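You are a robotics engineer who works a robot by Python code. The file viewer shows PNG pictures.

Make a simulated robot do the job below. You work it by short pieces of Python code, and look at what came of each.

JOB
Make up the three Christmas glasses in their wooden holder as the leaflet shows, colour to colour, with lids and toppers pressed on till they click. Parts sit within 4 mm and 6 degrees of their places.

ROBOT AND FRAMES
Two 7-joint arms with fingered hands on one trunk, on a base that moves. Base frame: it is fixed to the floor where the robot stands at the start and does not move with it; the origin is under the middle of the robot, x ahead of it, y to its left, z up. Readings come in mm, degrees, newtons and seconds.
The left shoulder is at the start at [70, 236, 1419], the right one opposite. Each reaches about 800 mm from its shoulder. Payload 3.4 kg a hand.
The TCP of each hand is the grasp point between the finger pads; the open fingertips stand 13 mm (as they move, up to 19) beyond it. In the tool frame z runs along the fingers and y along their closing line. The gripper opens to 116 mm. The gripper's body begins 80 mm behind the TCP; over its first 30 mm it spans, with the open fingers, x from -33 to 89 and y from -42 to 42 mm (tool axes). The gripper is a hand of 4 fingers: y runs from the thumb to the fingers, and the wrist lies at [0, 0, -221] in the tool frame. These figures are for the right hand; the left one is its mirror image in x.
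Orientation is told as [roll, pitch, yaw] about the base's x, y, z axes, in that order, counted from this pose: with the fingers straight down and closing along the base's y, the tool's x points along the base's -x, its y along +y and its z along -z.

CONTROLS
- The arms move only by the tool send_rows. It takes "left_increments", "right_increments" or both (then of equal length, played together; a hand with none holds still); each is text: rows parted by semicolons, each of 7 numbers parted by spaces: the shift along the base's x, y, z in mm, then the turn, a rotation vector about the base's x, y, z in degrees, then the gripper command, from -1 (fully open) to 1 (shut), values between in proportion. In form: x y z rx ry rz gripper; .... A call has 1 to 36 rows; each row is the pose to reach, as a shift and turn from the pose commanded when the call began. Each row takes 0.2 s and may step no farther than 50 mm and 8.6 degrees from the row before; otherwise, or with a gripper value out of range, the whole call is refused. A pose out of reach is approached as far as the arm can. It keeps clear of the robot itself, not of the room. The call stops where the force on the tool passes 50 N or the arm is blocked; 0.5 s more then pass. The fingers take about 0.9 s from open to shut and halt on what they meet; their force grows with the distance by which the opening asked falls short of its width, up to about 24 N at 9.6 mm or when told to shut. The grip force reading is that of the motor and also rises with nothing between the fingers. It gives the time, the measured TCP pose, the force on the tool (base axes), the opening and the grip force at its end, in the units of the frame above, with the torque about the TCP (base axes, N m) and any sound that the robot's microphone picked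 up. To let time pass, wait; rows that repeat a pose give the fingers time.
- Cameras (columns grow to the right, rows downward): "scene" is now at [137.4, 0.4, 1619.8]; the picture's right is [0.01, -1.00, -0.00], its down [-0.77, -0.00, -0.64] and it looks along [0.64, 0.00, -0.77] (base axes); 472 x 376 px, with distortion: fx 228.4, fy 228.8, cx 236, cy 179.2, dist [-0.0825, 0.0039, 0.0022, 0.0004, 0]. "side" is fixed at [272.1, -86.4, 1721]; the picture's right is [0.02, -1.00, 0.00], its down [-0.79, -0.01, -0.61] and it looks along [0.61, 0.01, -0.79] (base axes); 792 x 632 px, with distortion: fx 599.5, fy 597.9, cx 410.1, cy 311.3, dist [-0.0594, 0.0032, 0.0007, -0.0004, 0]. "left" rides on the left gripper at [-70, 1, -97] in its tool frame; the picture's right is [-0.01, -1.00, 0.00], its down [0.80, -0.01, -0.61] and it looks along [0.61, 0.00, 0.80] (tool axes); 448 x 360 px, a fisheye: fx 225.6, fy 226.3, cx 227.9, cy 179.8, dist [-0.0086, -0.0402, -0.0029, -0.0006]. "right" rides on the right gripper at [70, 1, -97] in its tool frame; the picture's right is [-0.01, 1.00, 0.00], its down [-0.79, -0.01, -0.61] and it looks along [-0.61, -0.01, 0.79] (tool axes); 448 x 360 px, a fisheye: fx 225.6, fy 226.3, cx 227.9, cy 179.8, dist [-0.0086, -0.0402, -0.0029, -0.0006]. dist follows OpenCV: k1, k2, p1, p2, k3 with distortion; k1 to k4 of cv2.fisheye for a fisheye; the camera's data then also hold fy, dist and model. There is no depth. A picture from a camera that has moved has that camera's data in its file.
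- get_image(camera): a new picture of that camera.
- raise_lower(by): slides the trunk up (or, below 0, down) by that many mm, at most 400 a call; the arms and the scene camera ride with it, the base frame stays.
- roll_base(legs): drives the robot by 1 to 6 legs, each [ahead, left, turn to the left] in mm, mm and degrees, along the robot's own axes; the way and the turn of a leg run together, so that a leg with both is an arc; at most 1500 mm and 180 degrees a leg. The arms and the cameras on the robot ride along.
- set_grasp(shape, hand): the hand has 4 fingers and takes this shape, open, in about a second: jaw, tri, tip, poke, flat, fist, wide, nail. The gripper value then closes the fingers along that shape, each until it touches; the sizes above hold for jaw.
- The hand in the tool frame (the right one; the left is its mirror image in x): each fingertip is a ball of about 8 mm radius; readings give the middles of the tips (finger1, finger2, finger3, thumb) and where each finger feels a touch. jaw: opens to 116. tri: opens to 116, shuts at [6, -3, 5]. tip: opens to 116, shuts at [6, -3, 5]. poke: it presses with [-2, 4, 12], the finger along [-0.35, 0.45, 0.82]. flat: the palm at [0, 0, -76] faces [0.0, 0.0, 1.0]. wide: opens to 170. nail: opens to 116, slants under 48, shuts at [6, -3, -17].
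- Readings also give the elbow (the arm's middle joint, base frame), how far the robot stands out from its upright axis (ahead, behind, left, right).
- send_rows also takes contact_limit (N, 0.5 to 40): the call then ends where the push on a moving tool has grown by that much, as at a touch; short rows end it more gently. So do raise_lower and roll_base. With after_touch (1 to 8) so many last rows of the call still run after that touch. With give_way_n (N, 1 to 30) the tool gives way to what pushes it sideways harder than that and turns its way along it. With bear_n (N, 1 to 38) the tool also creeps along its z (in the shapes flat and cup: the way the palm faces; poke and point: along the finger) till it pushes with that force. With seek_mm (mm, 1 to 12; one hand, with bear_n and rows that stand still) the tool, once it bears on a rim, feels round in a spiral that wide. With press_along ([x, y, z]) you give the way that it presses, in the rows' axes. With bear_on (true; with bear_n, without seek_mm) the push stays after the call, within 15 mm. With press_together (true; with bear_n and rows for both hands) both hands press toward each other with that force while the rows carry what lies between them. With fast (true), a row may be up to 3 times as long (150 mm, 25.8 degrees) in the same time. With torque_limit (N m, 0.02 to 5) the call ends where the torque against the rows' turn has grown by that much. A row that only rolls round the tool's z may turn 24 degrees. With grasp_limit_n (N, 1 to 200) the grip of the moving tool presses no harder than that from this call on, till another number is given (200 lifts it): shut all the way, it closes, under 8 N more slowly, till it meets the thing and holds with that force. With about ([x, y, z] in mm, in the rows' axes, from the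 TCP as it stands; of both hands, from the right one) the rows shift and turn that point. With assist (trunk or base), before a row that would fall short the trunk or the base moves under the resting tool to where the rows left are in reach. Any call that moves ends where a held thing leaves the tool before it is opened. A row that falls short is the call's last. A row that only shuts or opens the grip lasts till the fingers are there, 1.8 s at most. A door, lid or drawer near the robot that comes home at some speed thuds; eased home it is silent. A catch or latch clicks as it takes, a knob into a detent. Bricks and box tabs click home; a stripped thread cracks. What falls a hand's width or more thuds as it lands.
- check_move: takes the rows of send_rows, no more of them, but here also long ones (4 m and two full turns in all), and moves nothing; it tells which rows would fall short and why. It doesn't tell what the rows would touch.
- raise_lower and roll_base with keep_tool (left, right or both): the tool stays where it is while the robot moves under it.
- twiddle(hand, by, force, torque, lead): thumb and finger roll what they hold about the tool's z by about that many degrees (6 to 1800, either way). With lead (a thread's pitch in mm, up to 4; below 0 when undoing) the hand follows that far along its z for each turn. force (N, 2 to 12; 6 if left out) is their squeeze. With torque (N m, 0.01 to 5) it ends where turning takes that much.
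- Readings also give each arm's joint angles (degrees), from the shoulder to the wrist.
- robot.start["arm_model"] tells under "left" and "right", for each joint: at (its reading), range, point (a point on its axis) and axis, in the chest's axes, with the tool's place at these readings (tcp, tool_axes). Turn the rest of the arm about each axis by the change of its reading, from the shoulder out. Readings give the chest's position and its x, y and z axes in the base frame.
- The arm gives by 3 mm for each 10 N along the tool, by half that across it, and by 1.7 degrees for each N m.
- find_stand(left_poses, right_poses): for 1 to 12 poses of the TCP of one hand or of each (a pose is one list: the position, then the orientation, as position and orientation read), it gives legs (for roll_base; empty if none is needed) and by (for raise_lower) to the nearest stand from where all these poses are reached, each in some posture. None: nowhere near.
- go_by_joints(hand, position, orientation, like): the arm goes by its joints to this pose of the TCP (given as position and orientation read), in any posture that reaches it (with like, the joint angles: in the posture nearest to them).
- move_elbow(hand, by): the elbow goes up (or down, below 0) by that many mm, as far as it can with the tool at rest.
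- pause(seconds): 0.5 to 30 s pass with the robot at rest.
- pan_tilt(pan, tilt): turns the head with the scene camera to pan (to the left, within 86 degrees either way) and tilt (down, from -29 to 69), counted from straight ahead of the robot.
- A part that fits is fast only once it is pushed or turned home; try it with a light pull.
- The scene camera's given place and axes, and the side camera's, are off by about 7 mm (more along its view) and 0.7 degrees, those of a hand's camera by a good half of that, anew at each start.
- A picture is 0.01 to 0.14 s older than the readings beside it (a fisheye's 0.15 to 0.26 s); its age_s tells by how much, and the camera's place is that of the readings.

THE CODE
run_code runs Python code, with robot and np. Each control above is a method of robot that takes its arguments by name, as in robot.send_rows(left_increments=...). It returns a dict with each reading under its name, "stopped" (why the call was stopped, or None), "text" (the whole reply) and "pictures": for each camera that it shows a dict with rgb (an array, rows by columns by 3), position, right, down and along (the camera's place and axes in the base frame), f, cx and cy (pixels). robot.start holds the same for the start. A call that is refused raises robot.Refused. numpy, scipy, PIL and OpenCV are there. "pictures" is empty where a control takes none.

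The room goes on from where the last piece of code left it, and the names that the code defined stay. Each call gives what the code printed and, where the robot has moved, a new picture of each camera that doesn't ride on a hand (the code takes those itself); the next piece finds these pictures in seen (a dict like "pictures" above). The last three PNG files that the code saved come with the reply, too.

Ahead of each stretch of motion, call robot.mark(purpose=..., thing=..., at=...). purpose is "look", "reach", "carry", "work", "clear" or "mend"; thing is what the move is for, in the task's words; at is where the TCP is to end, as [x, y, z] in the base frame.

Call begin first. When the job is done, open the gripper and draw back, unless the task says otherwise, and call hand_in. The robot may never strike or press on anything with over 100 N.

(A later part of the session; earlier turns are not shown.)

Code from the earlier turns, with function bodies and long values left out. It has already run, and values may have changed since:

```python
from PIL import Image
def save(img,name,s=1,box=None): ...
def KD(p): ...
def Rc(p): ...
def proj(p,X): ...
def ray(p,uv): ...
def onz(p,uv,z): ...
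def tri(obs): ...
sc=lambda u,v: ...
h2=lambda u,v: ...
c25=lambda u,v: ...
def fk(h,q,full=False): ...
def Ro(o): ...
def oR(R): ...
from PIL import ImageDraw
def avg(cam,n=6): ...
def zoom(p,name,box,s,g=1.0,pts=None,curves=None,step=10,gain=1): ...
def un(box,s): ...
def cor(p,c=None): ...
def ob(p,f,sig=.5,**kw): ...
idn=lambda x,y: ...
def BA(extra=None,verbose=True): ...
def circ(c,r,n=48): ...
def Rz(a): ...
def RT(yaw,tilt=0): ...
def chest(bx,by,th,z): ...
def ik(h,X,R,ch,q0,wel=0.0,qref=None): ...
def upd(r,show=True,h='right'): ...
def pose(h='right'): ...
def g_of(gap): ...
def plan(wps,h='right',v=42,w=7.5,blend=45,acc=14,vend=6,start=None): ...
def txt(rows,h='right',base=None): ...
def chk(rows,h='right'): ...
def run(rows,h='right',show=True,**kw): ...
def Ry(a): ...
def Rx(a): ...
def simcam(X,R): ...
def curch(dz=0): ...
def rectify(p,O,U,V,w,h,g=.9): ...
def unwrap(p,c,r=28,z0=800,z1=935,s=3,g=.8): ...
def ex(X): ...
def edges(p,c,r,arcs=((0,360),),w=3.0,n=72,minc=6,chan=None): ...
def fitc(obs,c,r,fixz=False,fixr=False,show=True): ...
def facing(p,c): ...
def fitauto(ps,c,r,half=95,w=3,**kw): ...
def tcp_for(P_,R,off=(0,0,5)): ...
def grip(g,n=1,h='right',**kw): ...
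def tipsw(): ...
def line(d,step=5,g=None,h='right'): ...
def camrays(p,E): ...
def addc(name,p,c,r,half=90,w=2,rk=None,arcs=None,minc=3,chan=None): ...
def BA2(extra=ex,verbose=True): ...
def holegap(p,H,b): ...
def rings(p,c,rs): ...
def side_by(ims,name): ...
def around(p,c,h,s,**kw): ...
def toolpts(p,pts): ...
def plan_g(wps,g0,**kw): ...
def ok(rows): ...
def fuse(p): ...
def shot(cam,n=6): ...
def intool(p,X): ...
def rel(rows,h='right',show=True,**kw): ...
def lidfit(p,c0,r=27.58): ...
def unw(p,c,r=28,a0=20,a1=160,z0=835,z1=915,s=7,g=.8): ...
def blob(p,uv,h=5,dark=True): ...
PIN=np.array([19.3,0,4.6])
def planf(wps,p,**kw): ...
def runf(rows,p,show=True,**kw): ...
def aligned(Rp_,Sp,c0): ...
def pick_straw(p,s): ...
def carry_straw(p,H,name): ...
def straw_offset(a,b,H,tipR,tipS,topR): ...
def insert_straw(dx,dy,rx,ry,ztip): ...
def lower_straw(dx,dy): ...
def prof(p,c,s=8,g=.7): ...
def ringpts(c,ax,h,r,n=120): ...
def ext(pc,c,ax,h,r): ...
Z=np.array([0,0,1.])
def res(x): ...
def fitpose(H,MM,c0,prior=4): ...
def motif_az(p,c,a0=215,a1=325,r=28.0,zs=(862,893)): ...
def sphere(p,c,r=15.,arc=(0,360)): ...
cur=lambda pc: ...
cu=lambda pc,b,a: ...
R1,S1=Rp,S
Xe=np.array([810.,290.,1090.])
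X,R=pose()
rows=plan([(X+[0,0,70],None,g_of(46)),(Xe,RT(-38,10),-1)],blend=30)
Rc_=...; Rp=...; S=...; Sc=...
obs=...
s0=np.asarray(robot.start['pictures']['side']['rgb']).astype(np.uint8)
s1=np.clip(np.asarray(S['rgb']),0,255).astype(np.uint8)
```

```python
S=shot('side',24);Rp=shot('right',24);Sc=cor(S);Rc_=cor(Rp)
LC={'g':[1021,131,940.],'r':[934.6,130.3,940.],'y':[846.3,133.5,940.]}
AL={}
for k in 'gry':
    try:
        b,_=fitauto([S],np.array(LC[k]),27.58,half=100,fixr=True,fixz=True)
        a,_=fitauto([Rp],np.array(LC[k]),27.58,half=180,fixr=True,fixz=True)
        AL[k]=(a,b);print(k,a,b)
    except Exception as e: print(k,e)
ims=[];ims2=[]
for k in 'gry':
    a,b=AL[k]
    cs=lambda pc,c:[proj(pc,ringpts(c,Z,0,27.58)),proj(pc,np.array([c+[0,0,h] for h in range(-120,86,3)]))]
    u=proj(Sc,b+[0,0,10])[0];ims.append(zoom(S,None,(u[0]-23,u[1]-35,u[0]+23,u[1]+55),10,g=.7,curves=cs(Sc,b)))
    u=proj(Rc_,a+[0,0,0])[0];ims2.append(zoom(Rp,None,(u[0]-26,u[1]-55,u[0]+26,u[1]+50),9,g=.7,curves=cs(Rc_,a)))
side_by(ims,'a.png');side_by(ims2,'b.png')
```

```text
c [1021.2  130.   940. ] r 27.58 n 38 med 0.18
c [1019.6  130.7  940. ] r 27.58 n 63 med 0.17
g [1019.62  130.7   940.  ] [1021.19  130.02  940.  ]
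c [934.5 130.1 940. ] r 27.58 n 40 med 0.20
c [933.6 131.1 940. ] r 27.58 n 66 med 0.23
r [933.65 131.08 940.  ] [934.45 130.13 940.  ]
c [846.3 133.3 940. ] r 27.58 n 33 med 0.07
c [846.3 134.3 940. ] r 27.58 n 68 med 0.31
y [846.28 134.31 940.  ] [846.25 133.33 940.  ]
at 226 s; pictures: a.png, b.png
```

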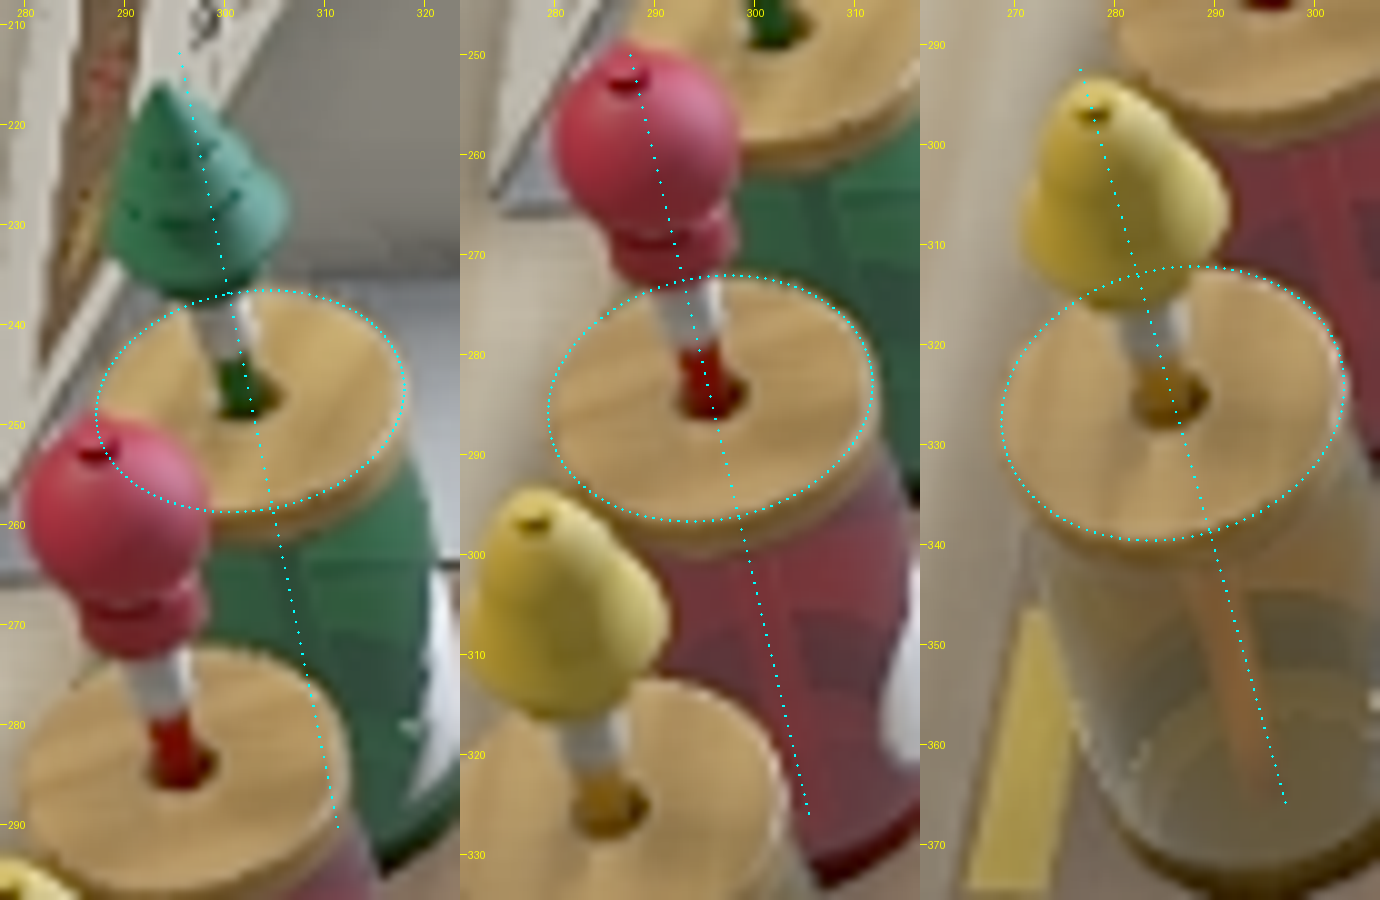

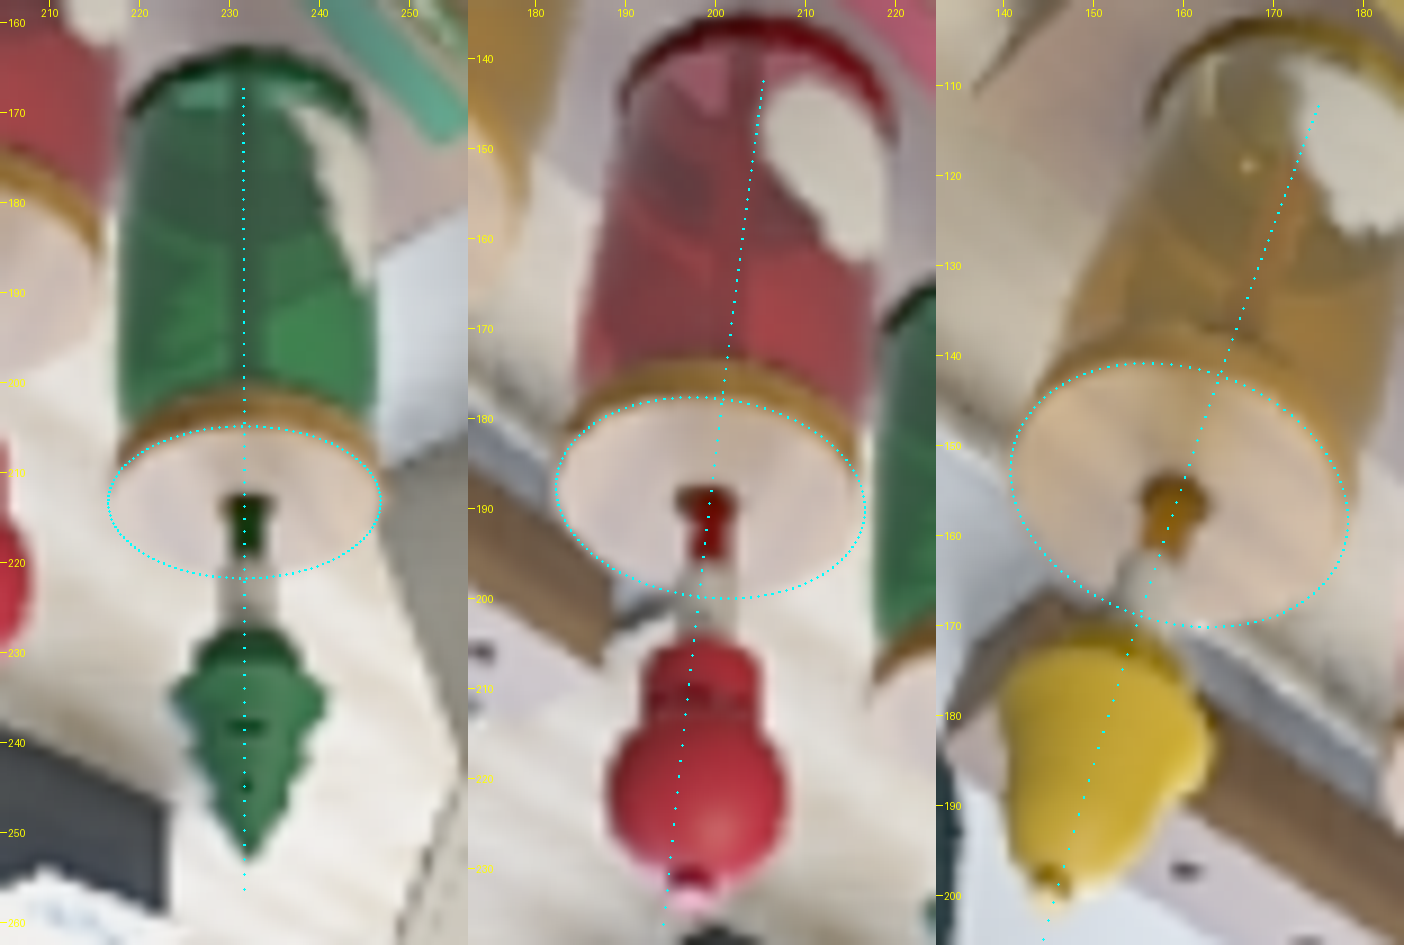

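```python
from scipy.ndimage import map_coordinates
def rect(p,c,z0=805,z1=1030,w=32,s=4):
    pc=cor(p);d=np.array(c[:2])-np.array(pc['position'][:2]);d/=np.linalg.norm(d);lat=np.array([-d[1],d[0],0])
    zs=np.arange(z1,z0,-1/s);ls=np.arange(-w,w+1e-6,1/s)
    P=np.array([c[0],c[1],0])+ls[None,:,None]*lat+zs[:,None,None]*np.array([0,0,1.])
    uv=proj(pc,P.reshape(-1,3));img=np.asarray(p['rgb'],float)
    o=np.stack([map_coordinates(img[...,k],[uv[:,1],uv[:,0]],order=3) for k in range(3)],1).reshape(len(zs),len(ls),3)
    return o,zs,ls,lat
def rim_(o,zs,ls,g=.7,s=4):
    im=Image.fromarray(np.clip(255*np.clip(o/255,0,1)**g,0,255).astype(np.uint8));d=ImageDraw.Draw(im);x0=(len(ls)-1)/2
    for z in range(810,1030,10):
        y=(zs[0]-z)*s
        if z%20==0:d.text((0,y-5),str(z),fill='yellow')
        for l in(-4,0,4): d.ellipse([x0+l*s-1,y-1,x0+l*s+1,y+1],fill='cyan')
    return im
RC={}
ims=[]
for k in 'gry':
    for nm,p,c in(('S',S,AL[k][1]),('R',Rp,AL[k][0])):
        RC[k,nm]=rect(p,c,w=29);ims.append(rim_(*RC[k,nm][:3]));print(k,nm,RC[k,nm][3])
side_by(ims,'a.png')
```

```text
g S [-0.28  0.96  0.  ]
g R [0.6 0.8 0. ]
r S [-0.31  0.95  0.  ]
r R [0.74 0.67 0.  ]
y S [-0.36  0.93  0.  ]
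y R [0.9  0.44 0.  ]
at 226 s; pictures: a.png
```

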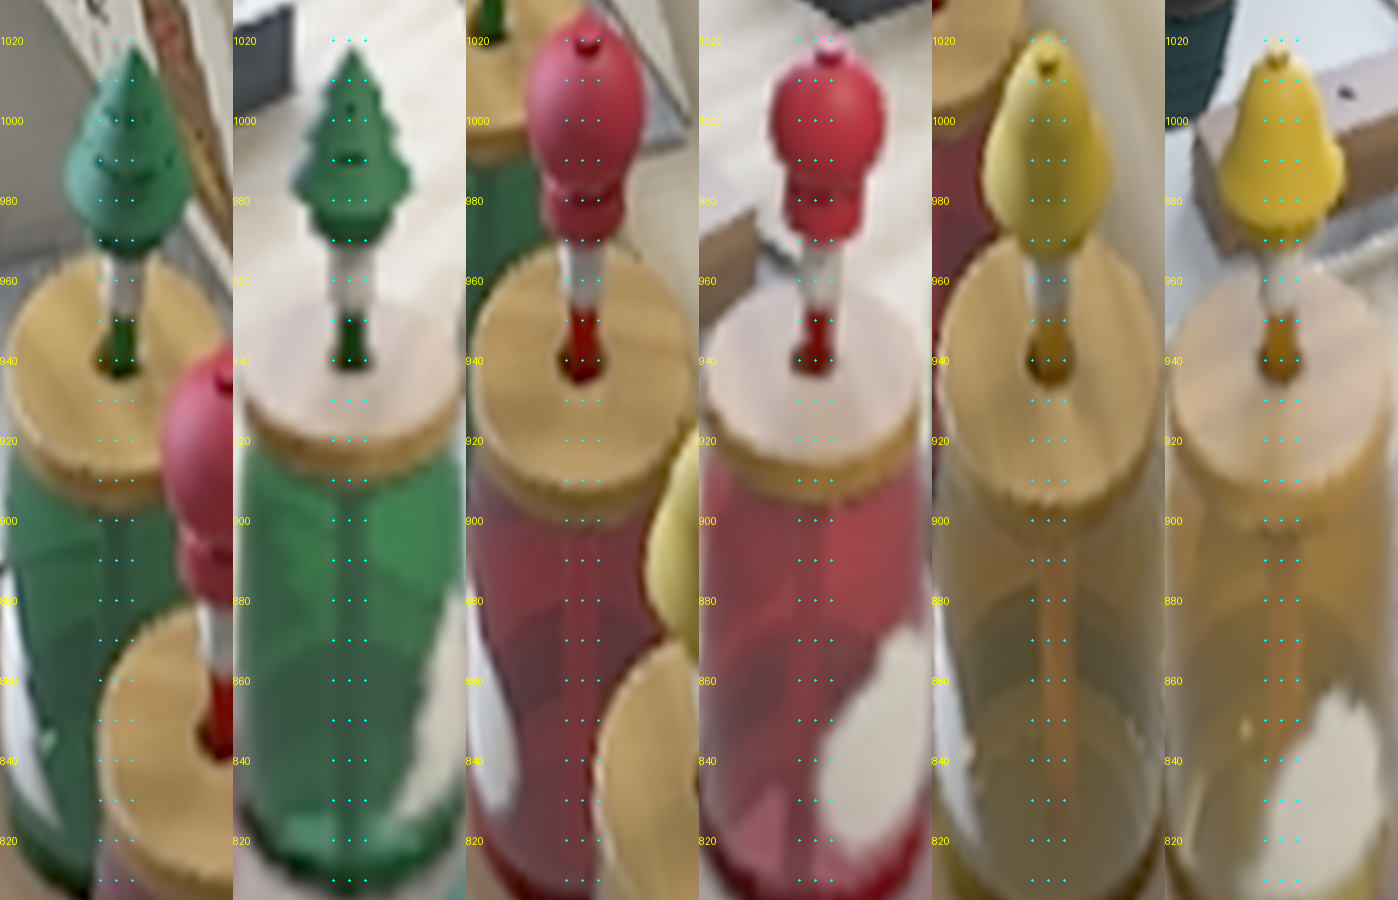

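```python
import matplotlib
matplotlib.use('Agg')
import matplotlib.pyplot as plt
fig,ax=plt.subplots(6,4,figsize=(16,15))
i=0
for k in 'gry':
    for nm,p,c in(('S',S,AL[k][1]),('R',Rp,AL[k][0])):
        o,zs,ls,lat=rect(p,c,w=14)
        for j,(za,zb) in enumerate([(880,896),(858,874),(838,854),(818,832)]):
            m=(zs>=za)&(zs<=zb);pr=o[m].mean(0)
            for ch,col in enumerate('rgb'): ax[i,j].plot(ls,pr[:,ch]-pr[:,ch].mean(),col)
            ax[i,j].set_title(f'{k}{nm} z {za}-{zb}',fontsize=9);ax[i,j].set_xticks(range(-14,15,2));ax[i,j].grid(alpha=.4);ax[i,j].tick_params(labelsize=7)
        i+=1
plt.tight_layout();plt.savefig('a.png',dpi=90)
ims=[]
for k,nm,p,c in(('y','S',S,AL['y'][1]),('g','R',Rp,AL['g'][0]),('r','R',Rp,AL['r'][0]),('y','R',Rp,AL['y'][0])):
    o,zs,ls,lat=rect(p,c,z0=770,z1=960,w=40);ims.append(rim_(o,zs,ls))
side_by(ims,'b.png')
```

```text
Traceback (most recent call last):
  File "code112", line 1, in <module>
    import matplotlib
ModuleNotFoundError: No module named 'matplotlib'
at 226 s; pictures: none, as the robot has not moved
```

```python
def plotprof(items,name,cols=4,W=340,H=170):
    n=len(items);im=Image.new('RGB',(cols*W,H*((n+cols-1)//cols)),'white');d=ImageDraw.Draw(im)
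    for i,(t,ls,pr) in enumerate(items):
        x0=(i%cols)*W;y0=(i//cols)*H;fx=lambda l:x0+10+(l-ls[0])/(ls[-1]-ls[0])*(W-20)
        for l in range(int(ls[0]),int(ls[-1])+1,2):
            d.line([fx(l),y0+14,fx(l),y0+H-14],fill=(120,120,120) if l==0 else (225,225,225));d.text((fx(l)-5,y0+H-13),str(l),fill='black')
        q=pr-pr.mean(0);sc=(H/2-18)/np.abs(q).max()
        for ch,col in enumerate(['red','green','blue']): d.line([(fx(l),y0+H/2-v*sc) for l,v in zip(ls,q[:,ch])],fill=col,width=2)
        d.text((x0+10,y0+1),t+' amp %.0f'%np.abs(q).max(),fill='black')
    im.save(name)
it=[]
for k in 'gry':
    for nm,p,c in(('S',S,AL[k][1]),('R',Rp,AL[k][0])):
        o,zs,ls,lat=rect(p,c,w=14)
        for j,(za,zb) in enumerate([(880,896),(858,874),(838,854),(818,832)]):
            m=(zs>=za)&(zs<=zb);it.append((f'{k}{nm} z {za}-{zb}',ls,o[m].mean(0)))
plotprof(it,'a.png')
ims=[]
for k,nm,p,c in(('y','S',S,AL['y'][1]),('g','R',Rp,AL['g'][0]),('r','R',Rp,AL['r'][0]),('y','R',Rp,AL['y'][0])):
    o,zs,ls,lat=rect(p,c,z0=770,z1=960,w=40);ims.append(rim_(o,zs,ls))
side_by(ims,'b.png')
```

```text
at 226 s; pictures: a.png, b.png
```

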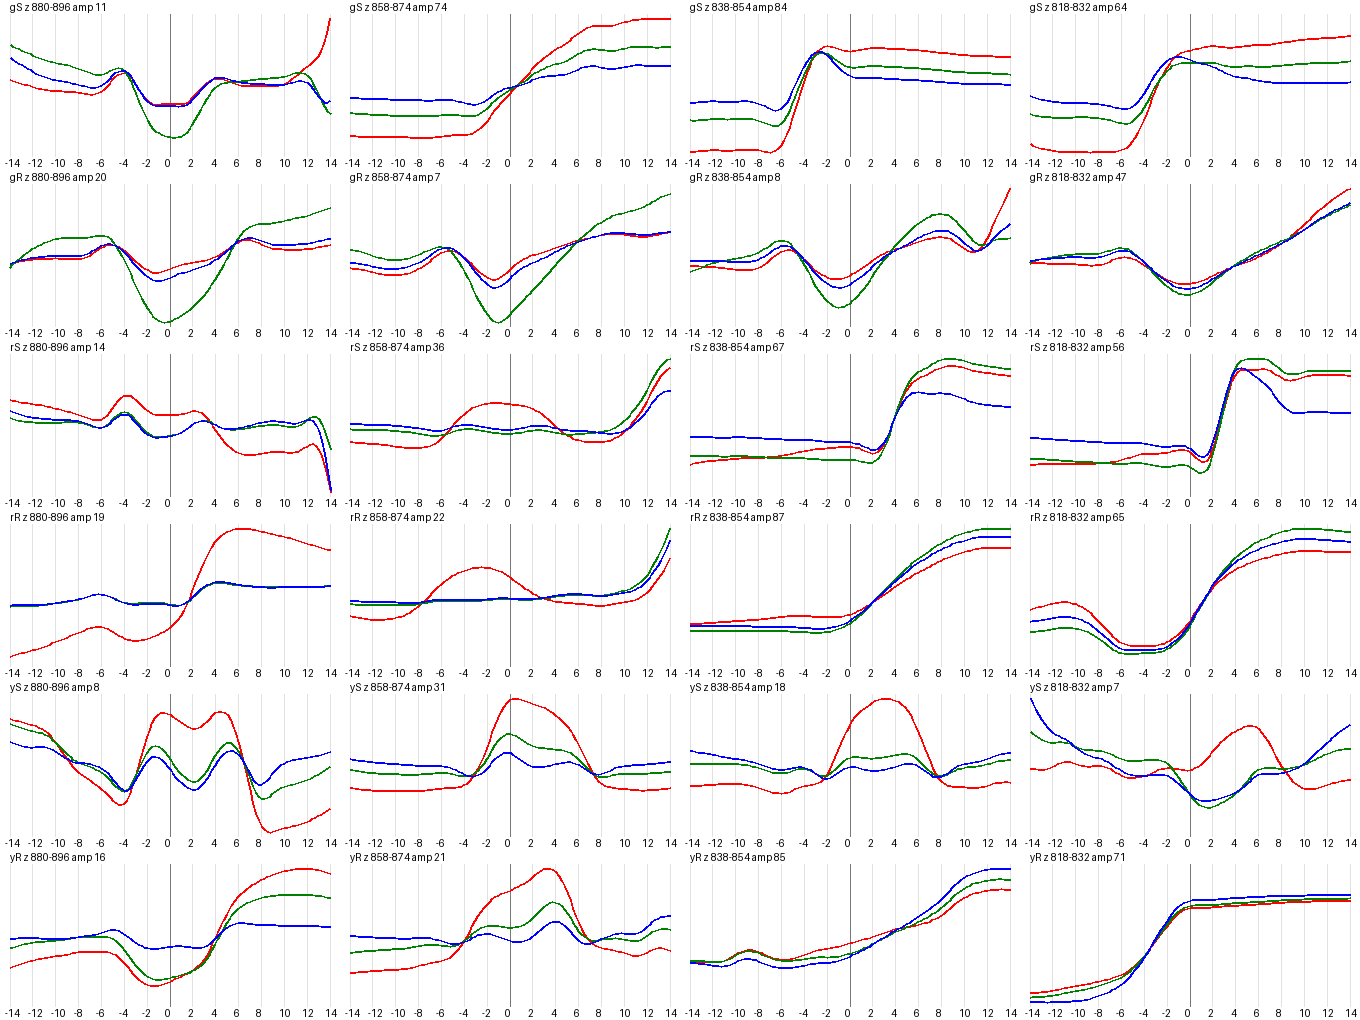

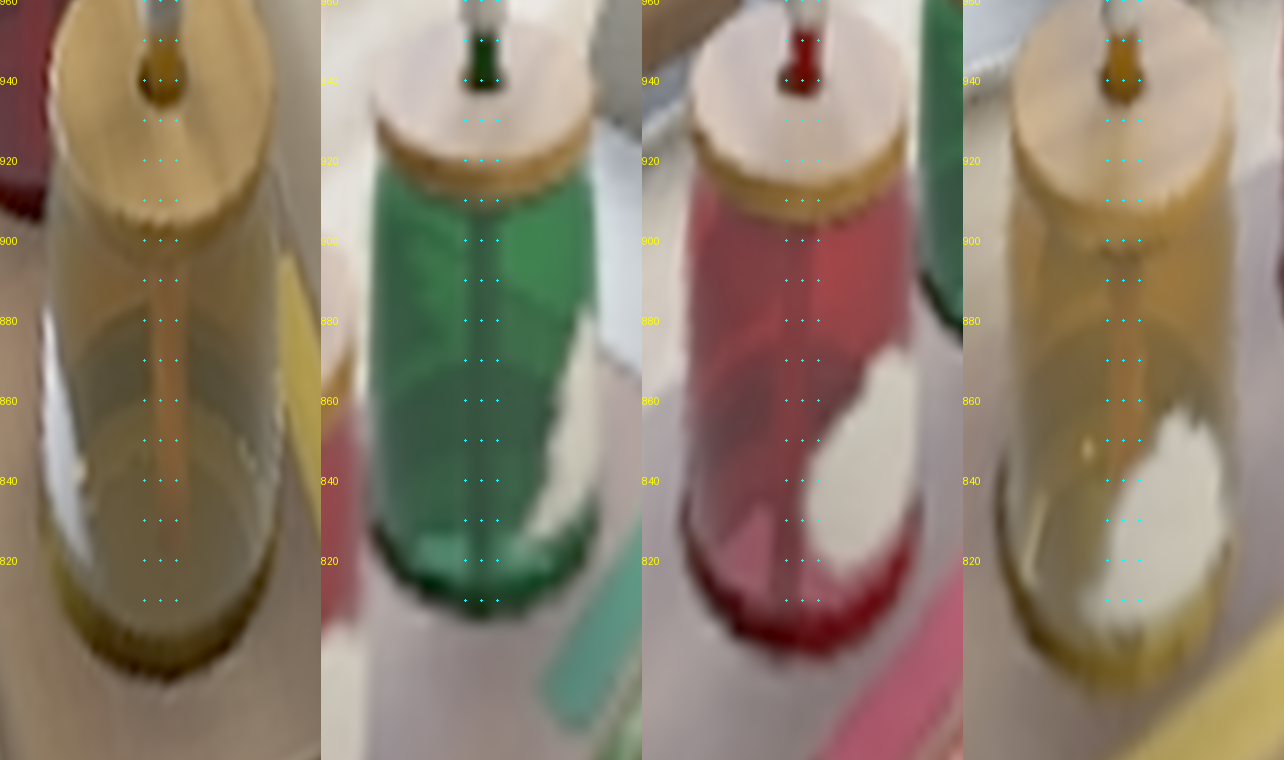

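```python
TOPP={'y':np.array([846.3,133.7,1001.]),'r':np.array([936.8,132.6,1001.]),'g':np.array([1018.4,133.0,990.])}
Rm=RT(-35,22)
X,R=pose()
for k in 'yrg':
    Xg=tcp_for(TOPP[k],Rm,PIN)
    rows=plan([(Xg+[0,0,50],Rm,g_of(46)),(Xg,Rm,g_of(46))],blend=35)
    print(k,Xg.round(1));ok(rows)
Xg=tcp_for(TOPP['y'],Rm,PIN)
rows=plan([(Xg+[-6,10,52],Rm,g_of(46)),(Xg,Rm,g_of(46))],blend=25,vend=4)
for a in rows: print(a[0].round(0),round(a[2],2),end=' ')
```

```text
y [ 859.5  124.4 1012.5]
9 every row is in reach
r [ 950.   123.3 1012.5]
10 every row is in reach
g [1031.6  123.7 1001.5]
11 every row is in reach
[ 813.  277. 1088.] -0.92 [ 819.  256. 1084.] -0.75 [ 828.  224. 1079.] -0.5 [ 839.  188. 1073.] -0.21 [ 848.  155. 1068.] 0.05 [ 854.  134. 1052.] 0.21 [ 857.  128. 1033.] 0.21 [ 859.  126. 1019.] 0.21 [ 860.  124. 1012.] 0.21
at 226 s; pictures: scene, side
```

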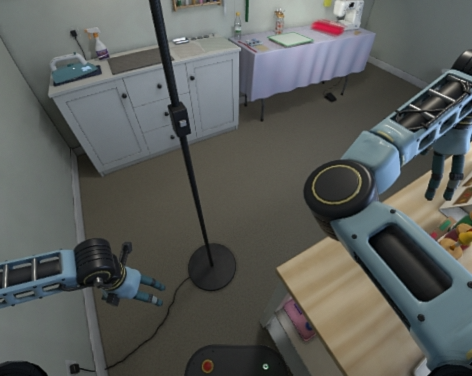

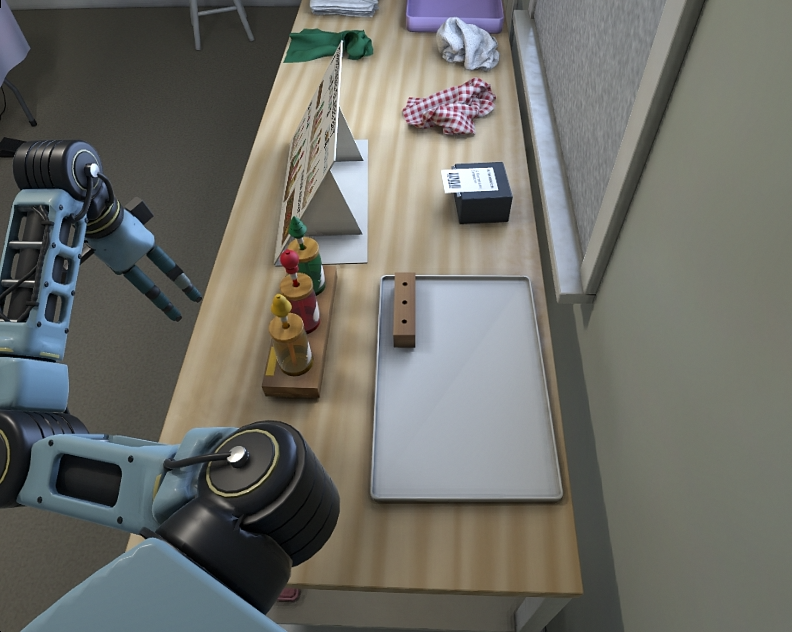

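```python
robot.mark(purpose='mend',thing='yellow straw with its topper, to be set upright in its glass',at=[float(v) for v in Xg])
run(rows)
S=shot('side',12);Rp=shot('right',12);Sc=cor(S);Rc_=cor(Rp)
def look(k,z0=790):
    b,_=fitauto([S],np.array(LC[k]),27.58,half=100,fixr=True,fixz=True) if False else (AL[k][1],0)
    a,_=fitauto([Rp],np.array(LC[k]),27.58,half=120,fixr=True,fixz=True)
    oS=rect(S,b,z0=z0,w=36);oR=rect(Rp,a,z0=z0,w=36)
    print('lat S',oS[3].round(2),'lat R',oR[3].round(2))
    return a,b,oS,oR
a,b,oS,oR=look('y')
side_by([zoom(Rp,None,(150,0,310,190),5,g=.7,pts=proj(Rc_,tipsw()[[0,3]])),rim_(*oS[:3]),rim_(*oR[:3])],'a.png')
Xf,Rf=Rp['tcp'];print('pinch',Xf+Rf@np.array([18.9,1,5.5]))
```

```text
t 228.7 stopped: None | pos [859.1, 124.8, 1013.4] ori [0.2, -21.8, -35.2] F [0.1, 0.0, 1.0] T [0.0, 0.0, -0.01] gap 45.1 gf 0.0
   q [56.9, -15.9, 64.4, 113.6, -68.2, -93.3, -80.1] elbow [523.7, 264.6, 1105.8] chest [213.7, 92.6, 1240.2]
    right joints allow a turn about the tool's z of [250.0, -100.0]
c [845.2 134.8 940. ] r 27.58 n 35 med 0.28
lat S [-0.36  0.93  0.  ] lat R [0.56 0.83 0.  ]
pinch [ 846.99  134.44 1001.37]
at 229 s; pictures: scene, side, a.png
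```

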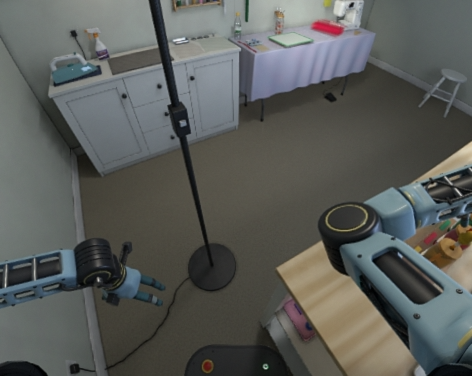

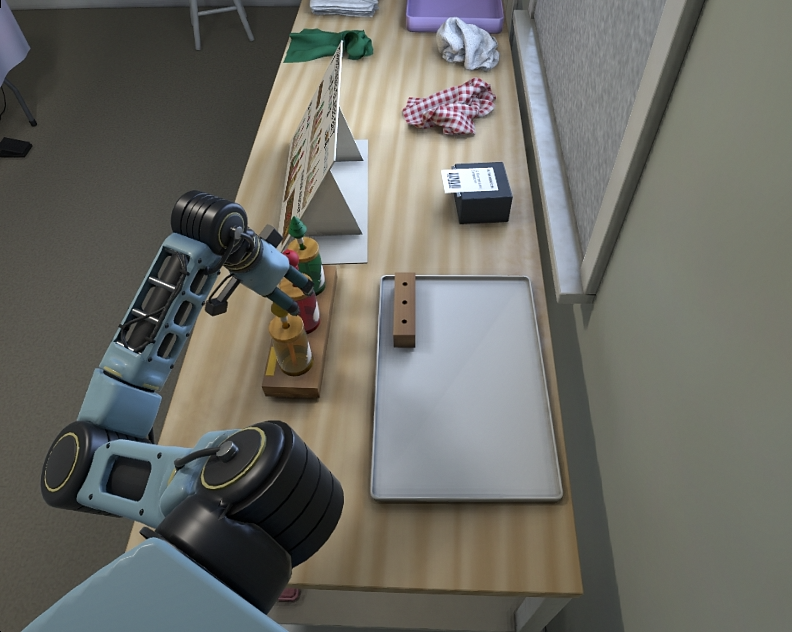

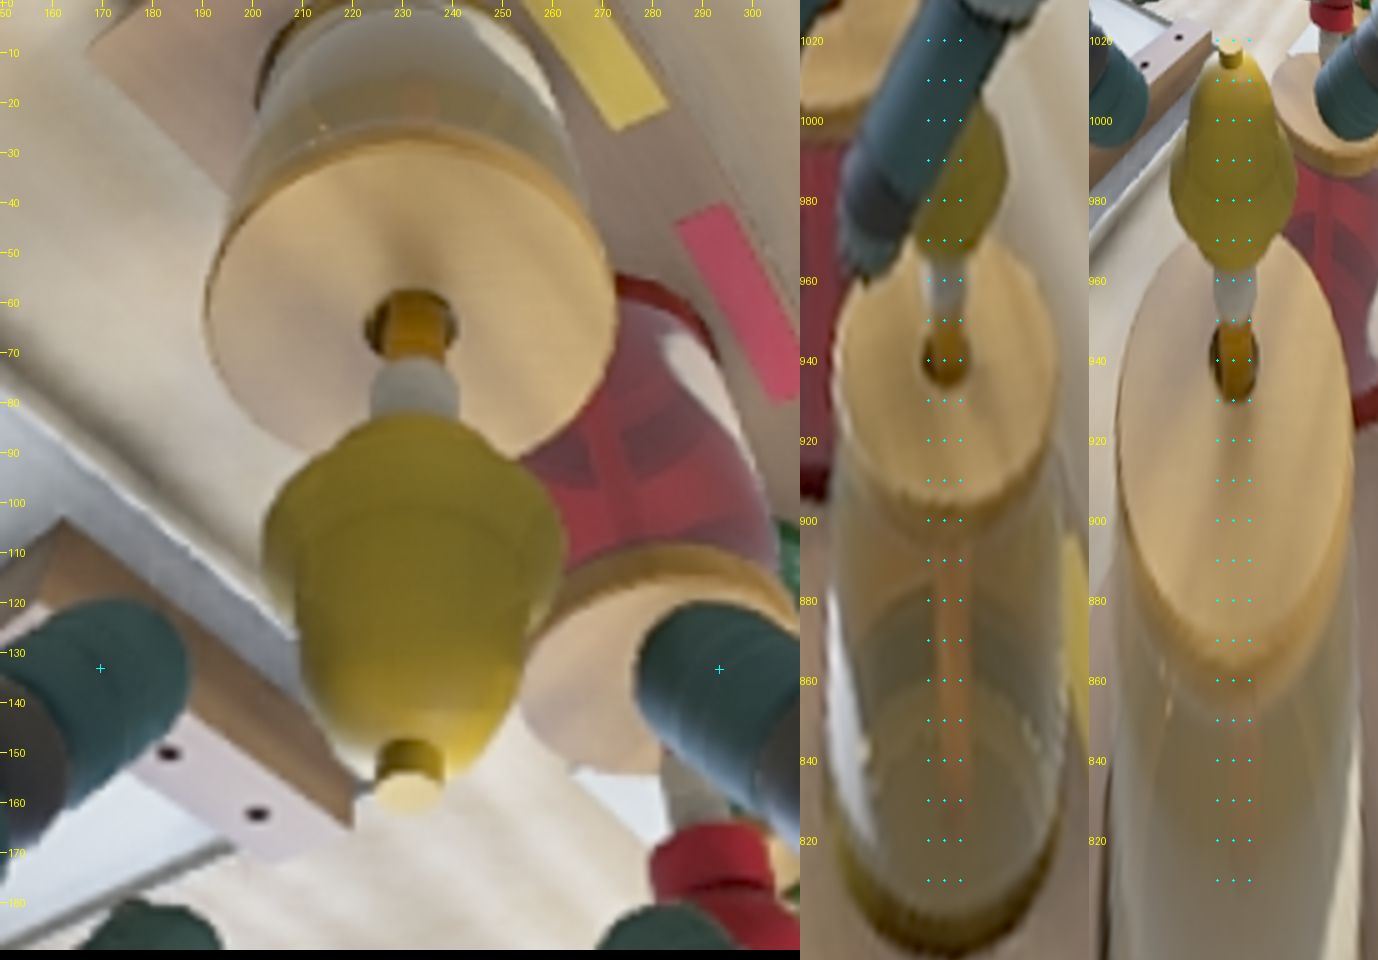

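```python
grip(1,n=2,grasp_limit_n=9)
def view(k,name='a.png'):
    global S,Rp,Sc,Rc_,oS,oR
    S=shot('side',16);Rp=shot('right',16);Sc=cor(S);Rc_=cor(Rp)
    a,b,oS,oR=look(k)
    side_by([zoom(Rp,None,(170,0,290,190),5,g=.7),rim_(*oS[:3]),rim_(*oR[:3])],name)
    it=[]
    for nm,(o,zs,ls,lat),zz in(('S',oS,[(984,990),(955,962),(880,894),(850,870)]),('R',oR,[(1016,1019),(983,988),(954,960),(822,848)])):
        for za,zb in zz:
            m=(zs>=za)&(zs<=zb);w=np.abs(ls)<=(20 if 980<za<990 else 12)
            it.append((f'{k}{nm} z {za}-{zb}',ls[w],o[m].mean(0)[w]))
    plotprof(it,'b.png',H=220)
view('y')
```

```text
t 230.7 stopped: None | pos [859.2, 125.0, 1013.7] ori [0.3, -21.8, -35.2] F [0.2, 0.6, 0.3] T [0.0, -0.04, -0.03] gap 13.8 gf 2.3
   q [56.9, -15.8, 64.4, 113.6, -68.2, -93.4, -80.1] elbow [527.0, 260.3, 1103.4] chest [213.7, 92.7, 1240.2]
    right_mean force [-0.02, 0.06, 0.14]
    right joints allow a turn about the tool's z of [250.0, -100.0]
c [845.3 134.4 940. ] r 27.58 n 36 med 0.38
lat S [-0.36  0.93  0.  ] lat R [0.56 0.83 0.  ]
at 231 s; pictures: scene, side, a.png, b.png
```

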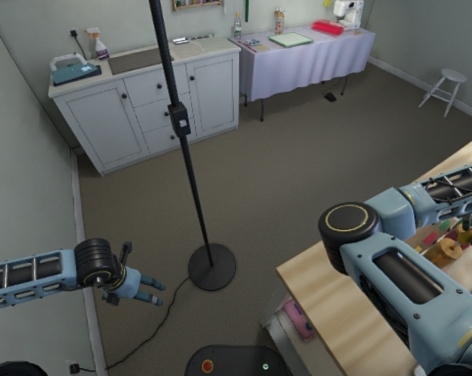

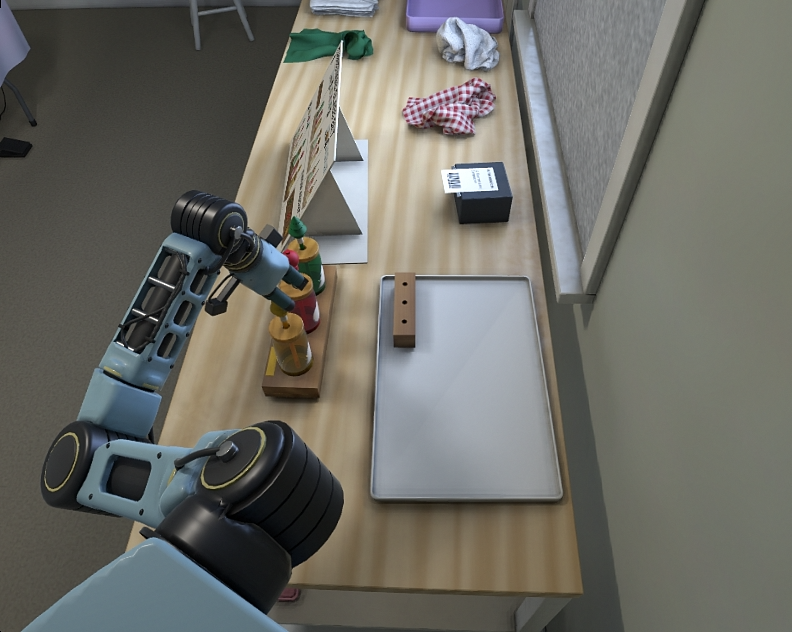

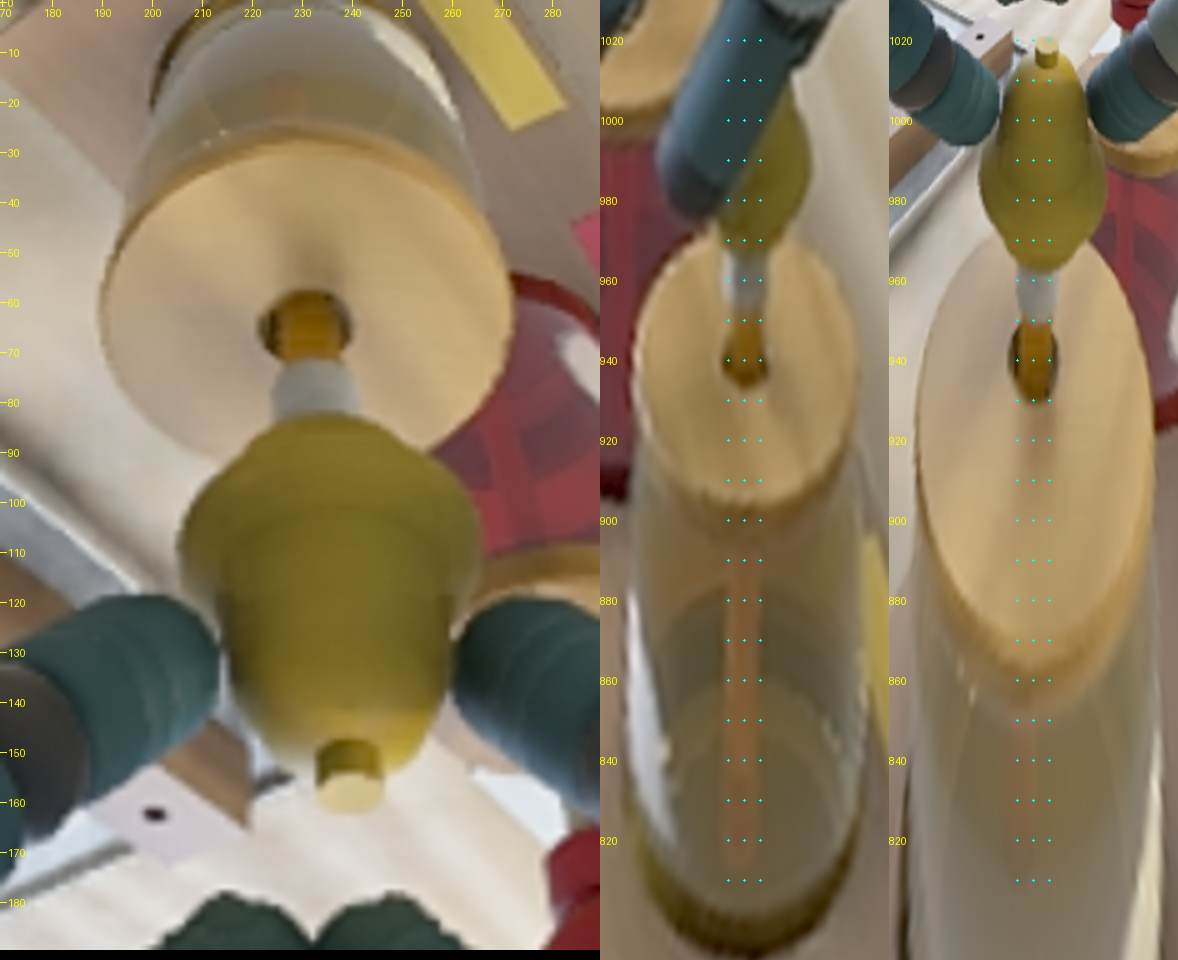

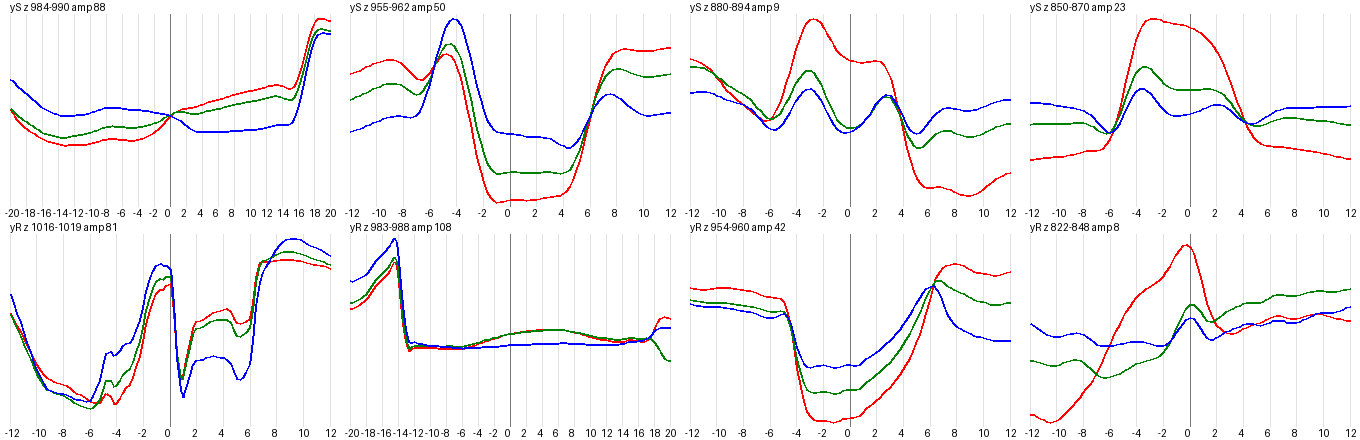

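```python
view('y')
r=robot.get_image(camera='right');print({k:r[k] for k in r if k.startswith('right_f') or 'touch' in k})
```

```text
c [845.3 134.4 940. ] r 27.58 n 36 med 0.38
lat S [-0.36  0.93  0.  ] lat R [0.56 0.83 0.  ]
{}
at 231 s; pictures: a.png, b.png
```

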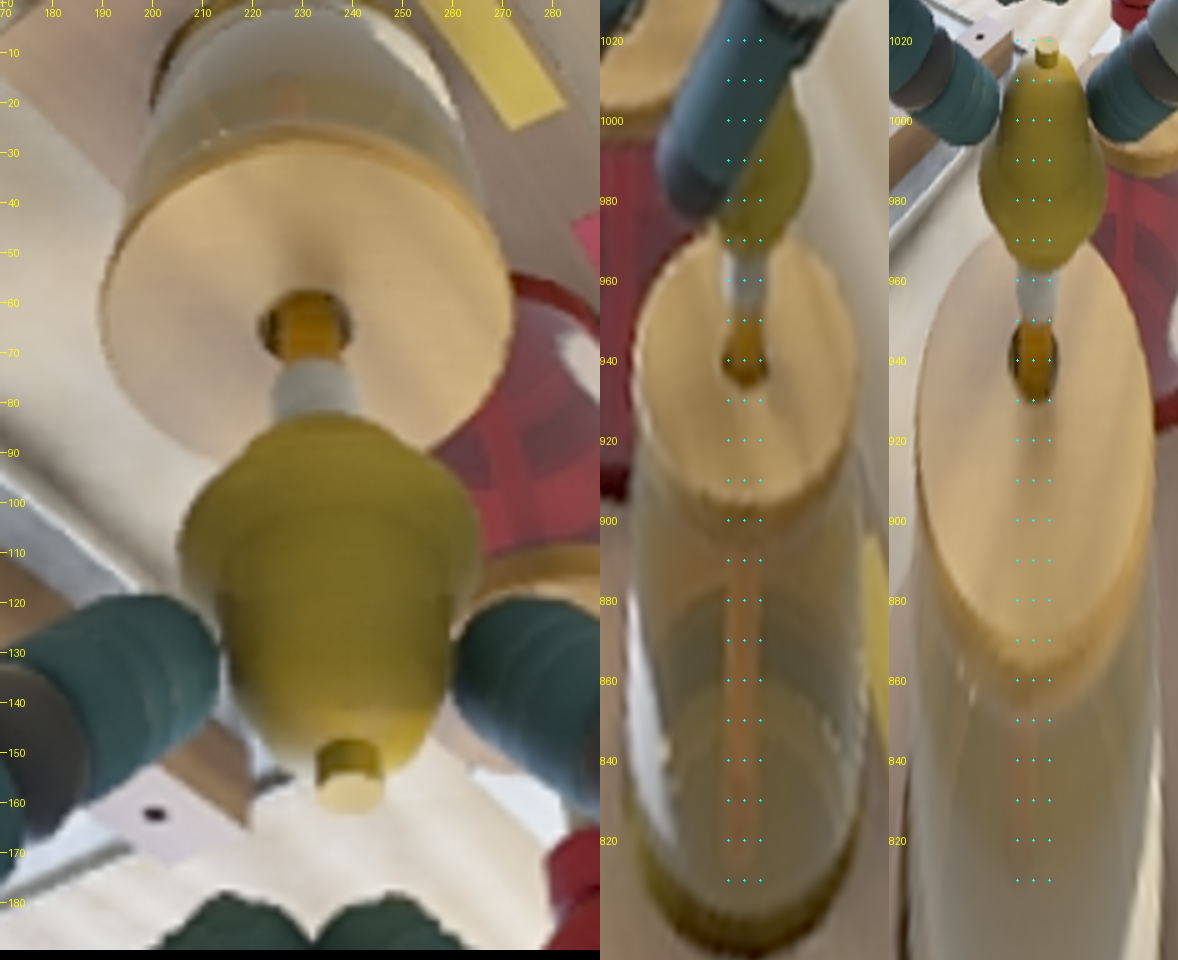

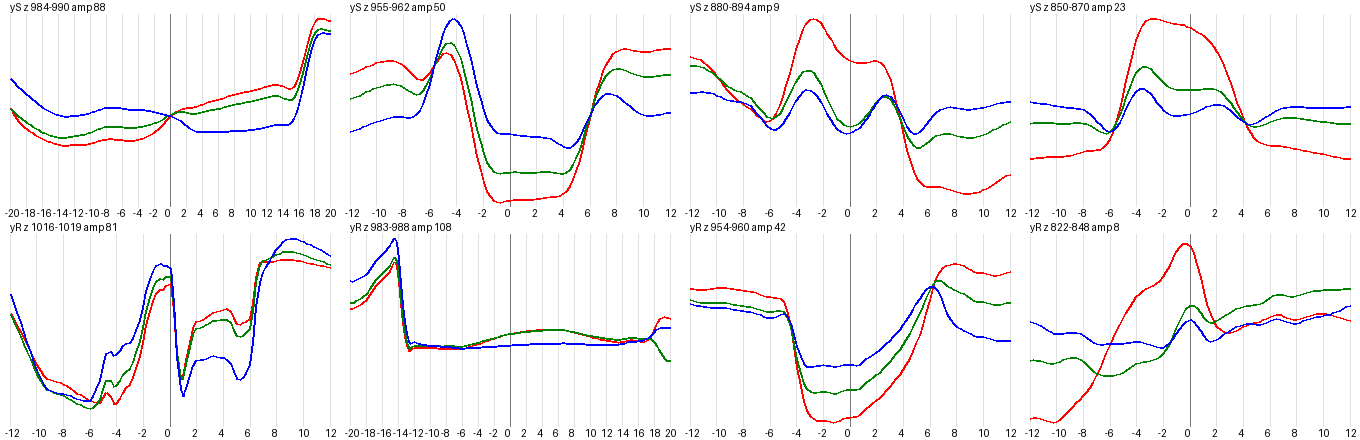

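```python
def solve2(s,r): return np.linalg.solve(np.array([oS[3][:2],oR[3][:2]]),[s,r])
def fixrows(t,f,zs,fr,L=186.):
    w=np.degrees(np.array([(t-f)[1]/L,-(t-f)[0]/L,0]))
    return [(-t[0]*a,-t[1]*a,z,w[0]*a,w[1]*a,0,1) for z,a in zip(zs,fr)]
def pinoff(): return [float(v) for v in pose()[1]@np.array([18.9,1,5.5])]
t=solve2(.9,2.8);f=solve2(-1.0,-3.0);print(t,f)
rows=fixrows(t,f,[0,0,1.5,3,3],[0,0,.2,.6,1]);print(np.round(rows,2))
X,R=pose()
robot.mark(purpose='mend',thing='yellow straw with its topper, set upright in its glass',at=[float(X[0]-t[0]),float(X[1]-t[1]),float(X[2])])
rel(rows,about=pinoff())
view('y')
```

```text
[2.28 1.83] [-2.41 -1.99]
[[-0.   -0.    0.    0.   -0.    0.    1.  ]
 [-0.   -0.    0.    0.   -0.    0.    1.  ]
 [-0.46 -0.37  1.5   0.24 -0.29  0.    1.  ]
 [-1.37 -1.1   3.    0.71 -0.87  0.    1.  ]
 [-2.28 -1.83  3.    1.18 -1.45  0.    1.  ]]
t 232.2 stopped: None | pos [857.8, 122.9, 1017.6] ori [2.0, -22.2, -35.8] F [-0.7, 0.4, -0.1] T [0.02, -0.02, 0.01] gap 12.6 gf 8.4
   q [56.8, -16.4, 64.5, 115.6, -67.0, -93.1, -80.9] elbow [523.4, 261.7, 1101.9] chest [213.7, 92.6, 1240.2]
    right_touch [[19.5, 11.1, 5.2], None, None, [19.2, -9.6, 5.4]]
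    right joints allow a turn about the tool's z of [260.0, -100.0]
c [846.3 134.6 940. ] r 27.58 n 37 med 0.44
lat S [-0.36  0.93  0.  ] lat R [0.51 0.86 0.  ]
at 232 s; pictures: scene, side, a.png, b.png
```

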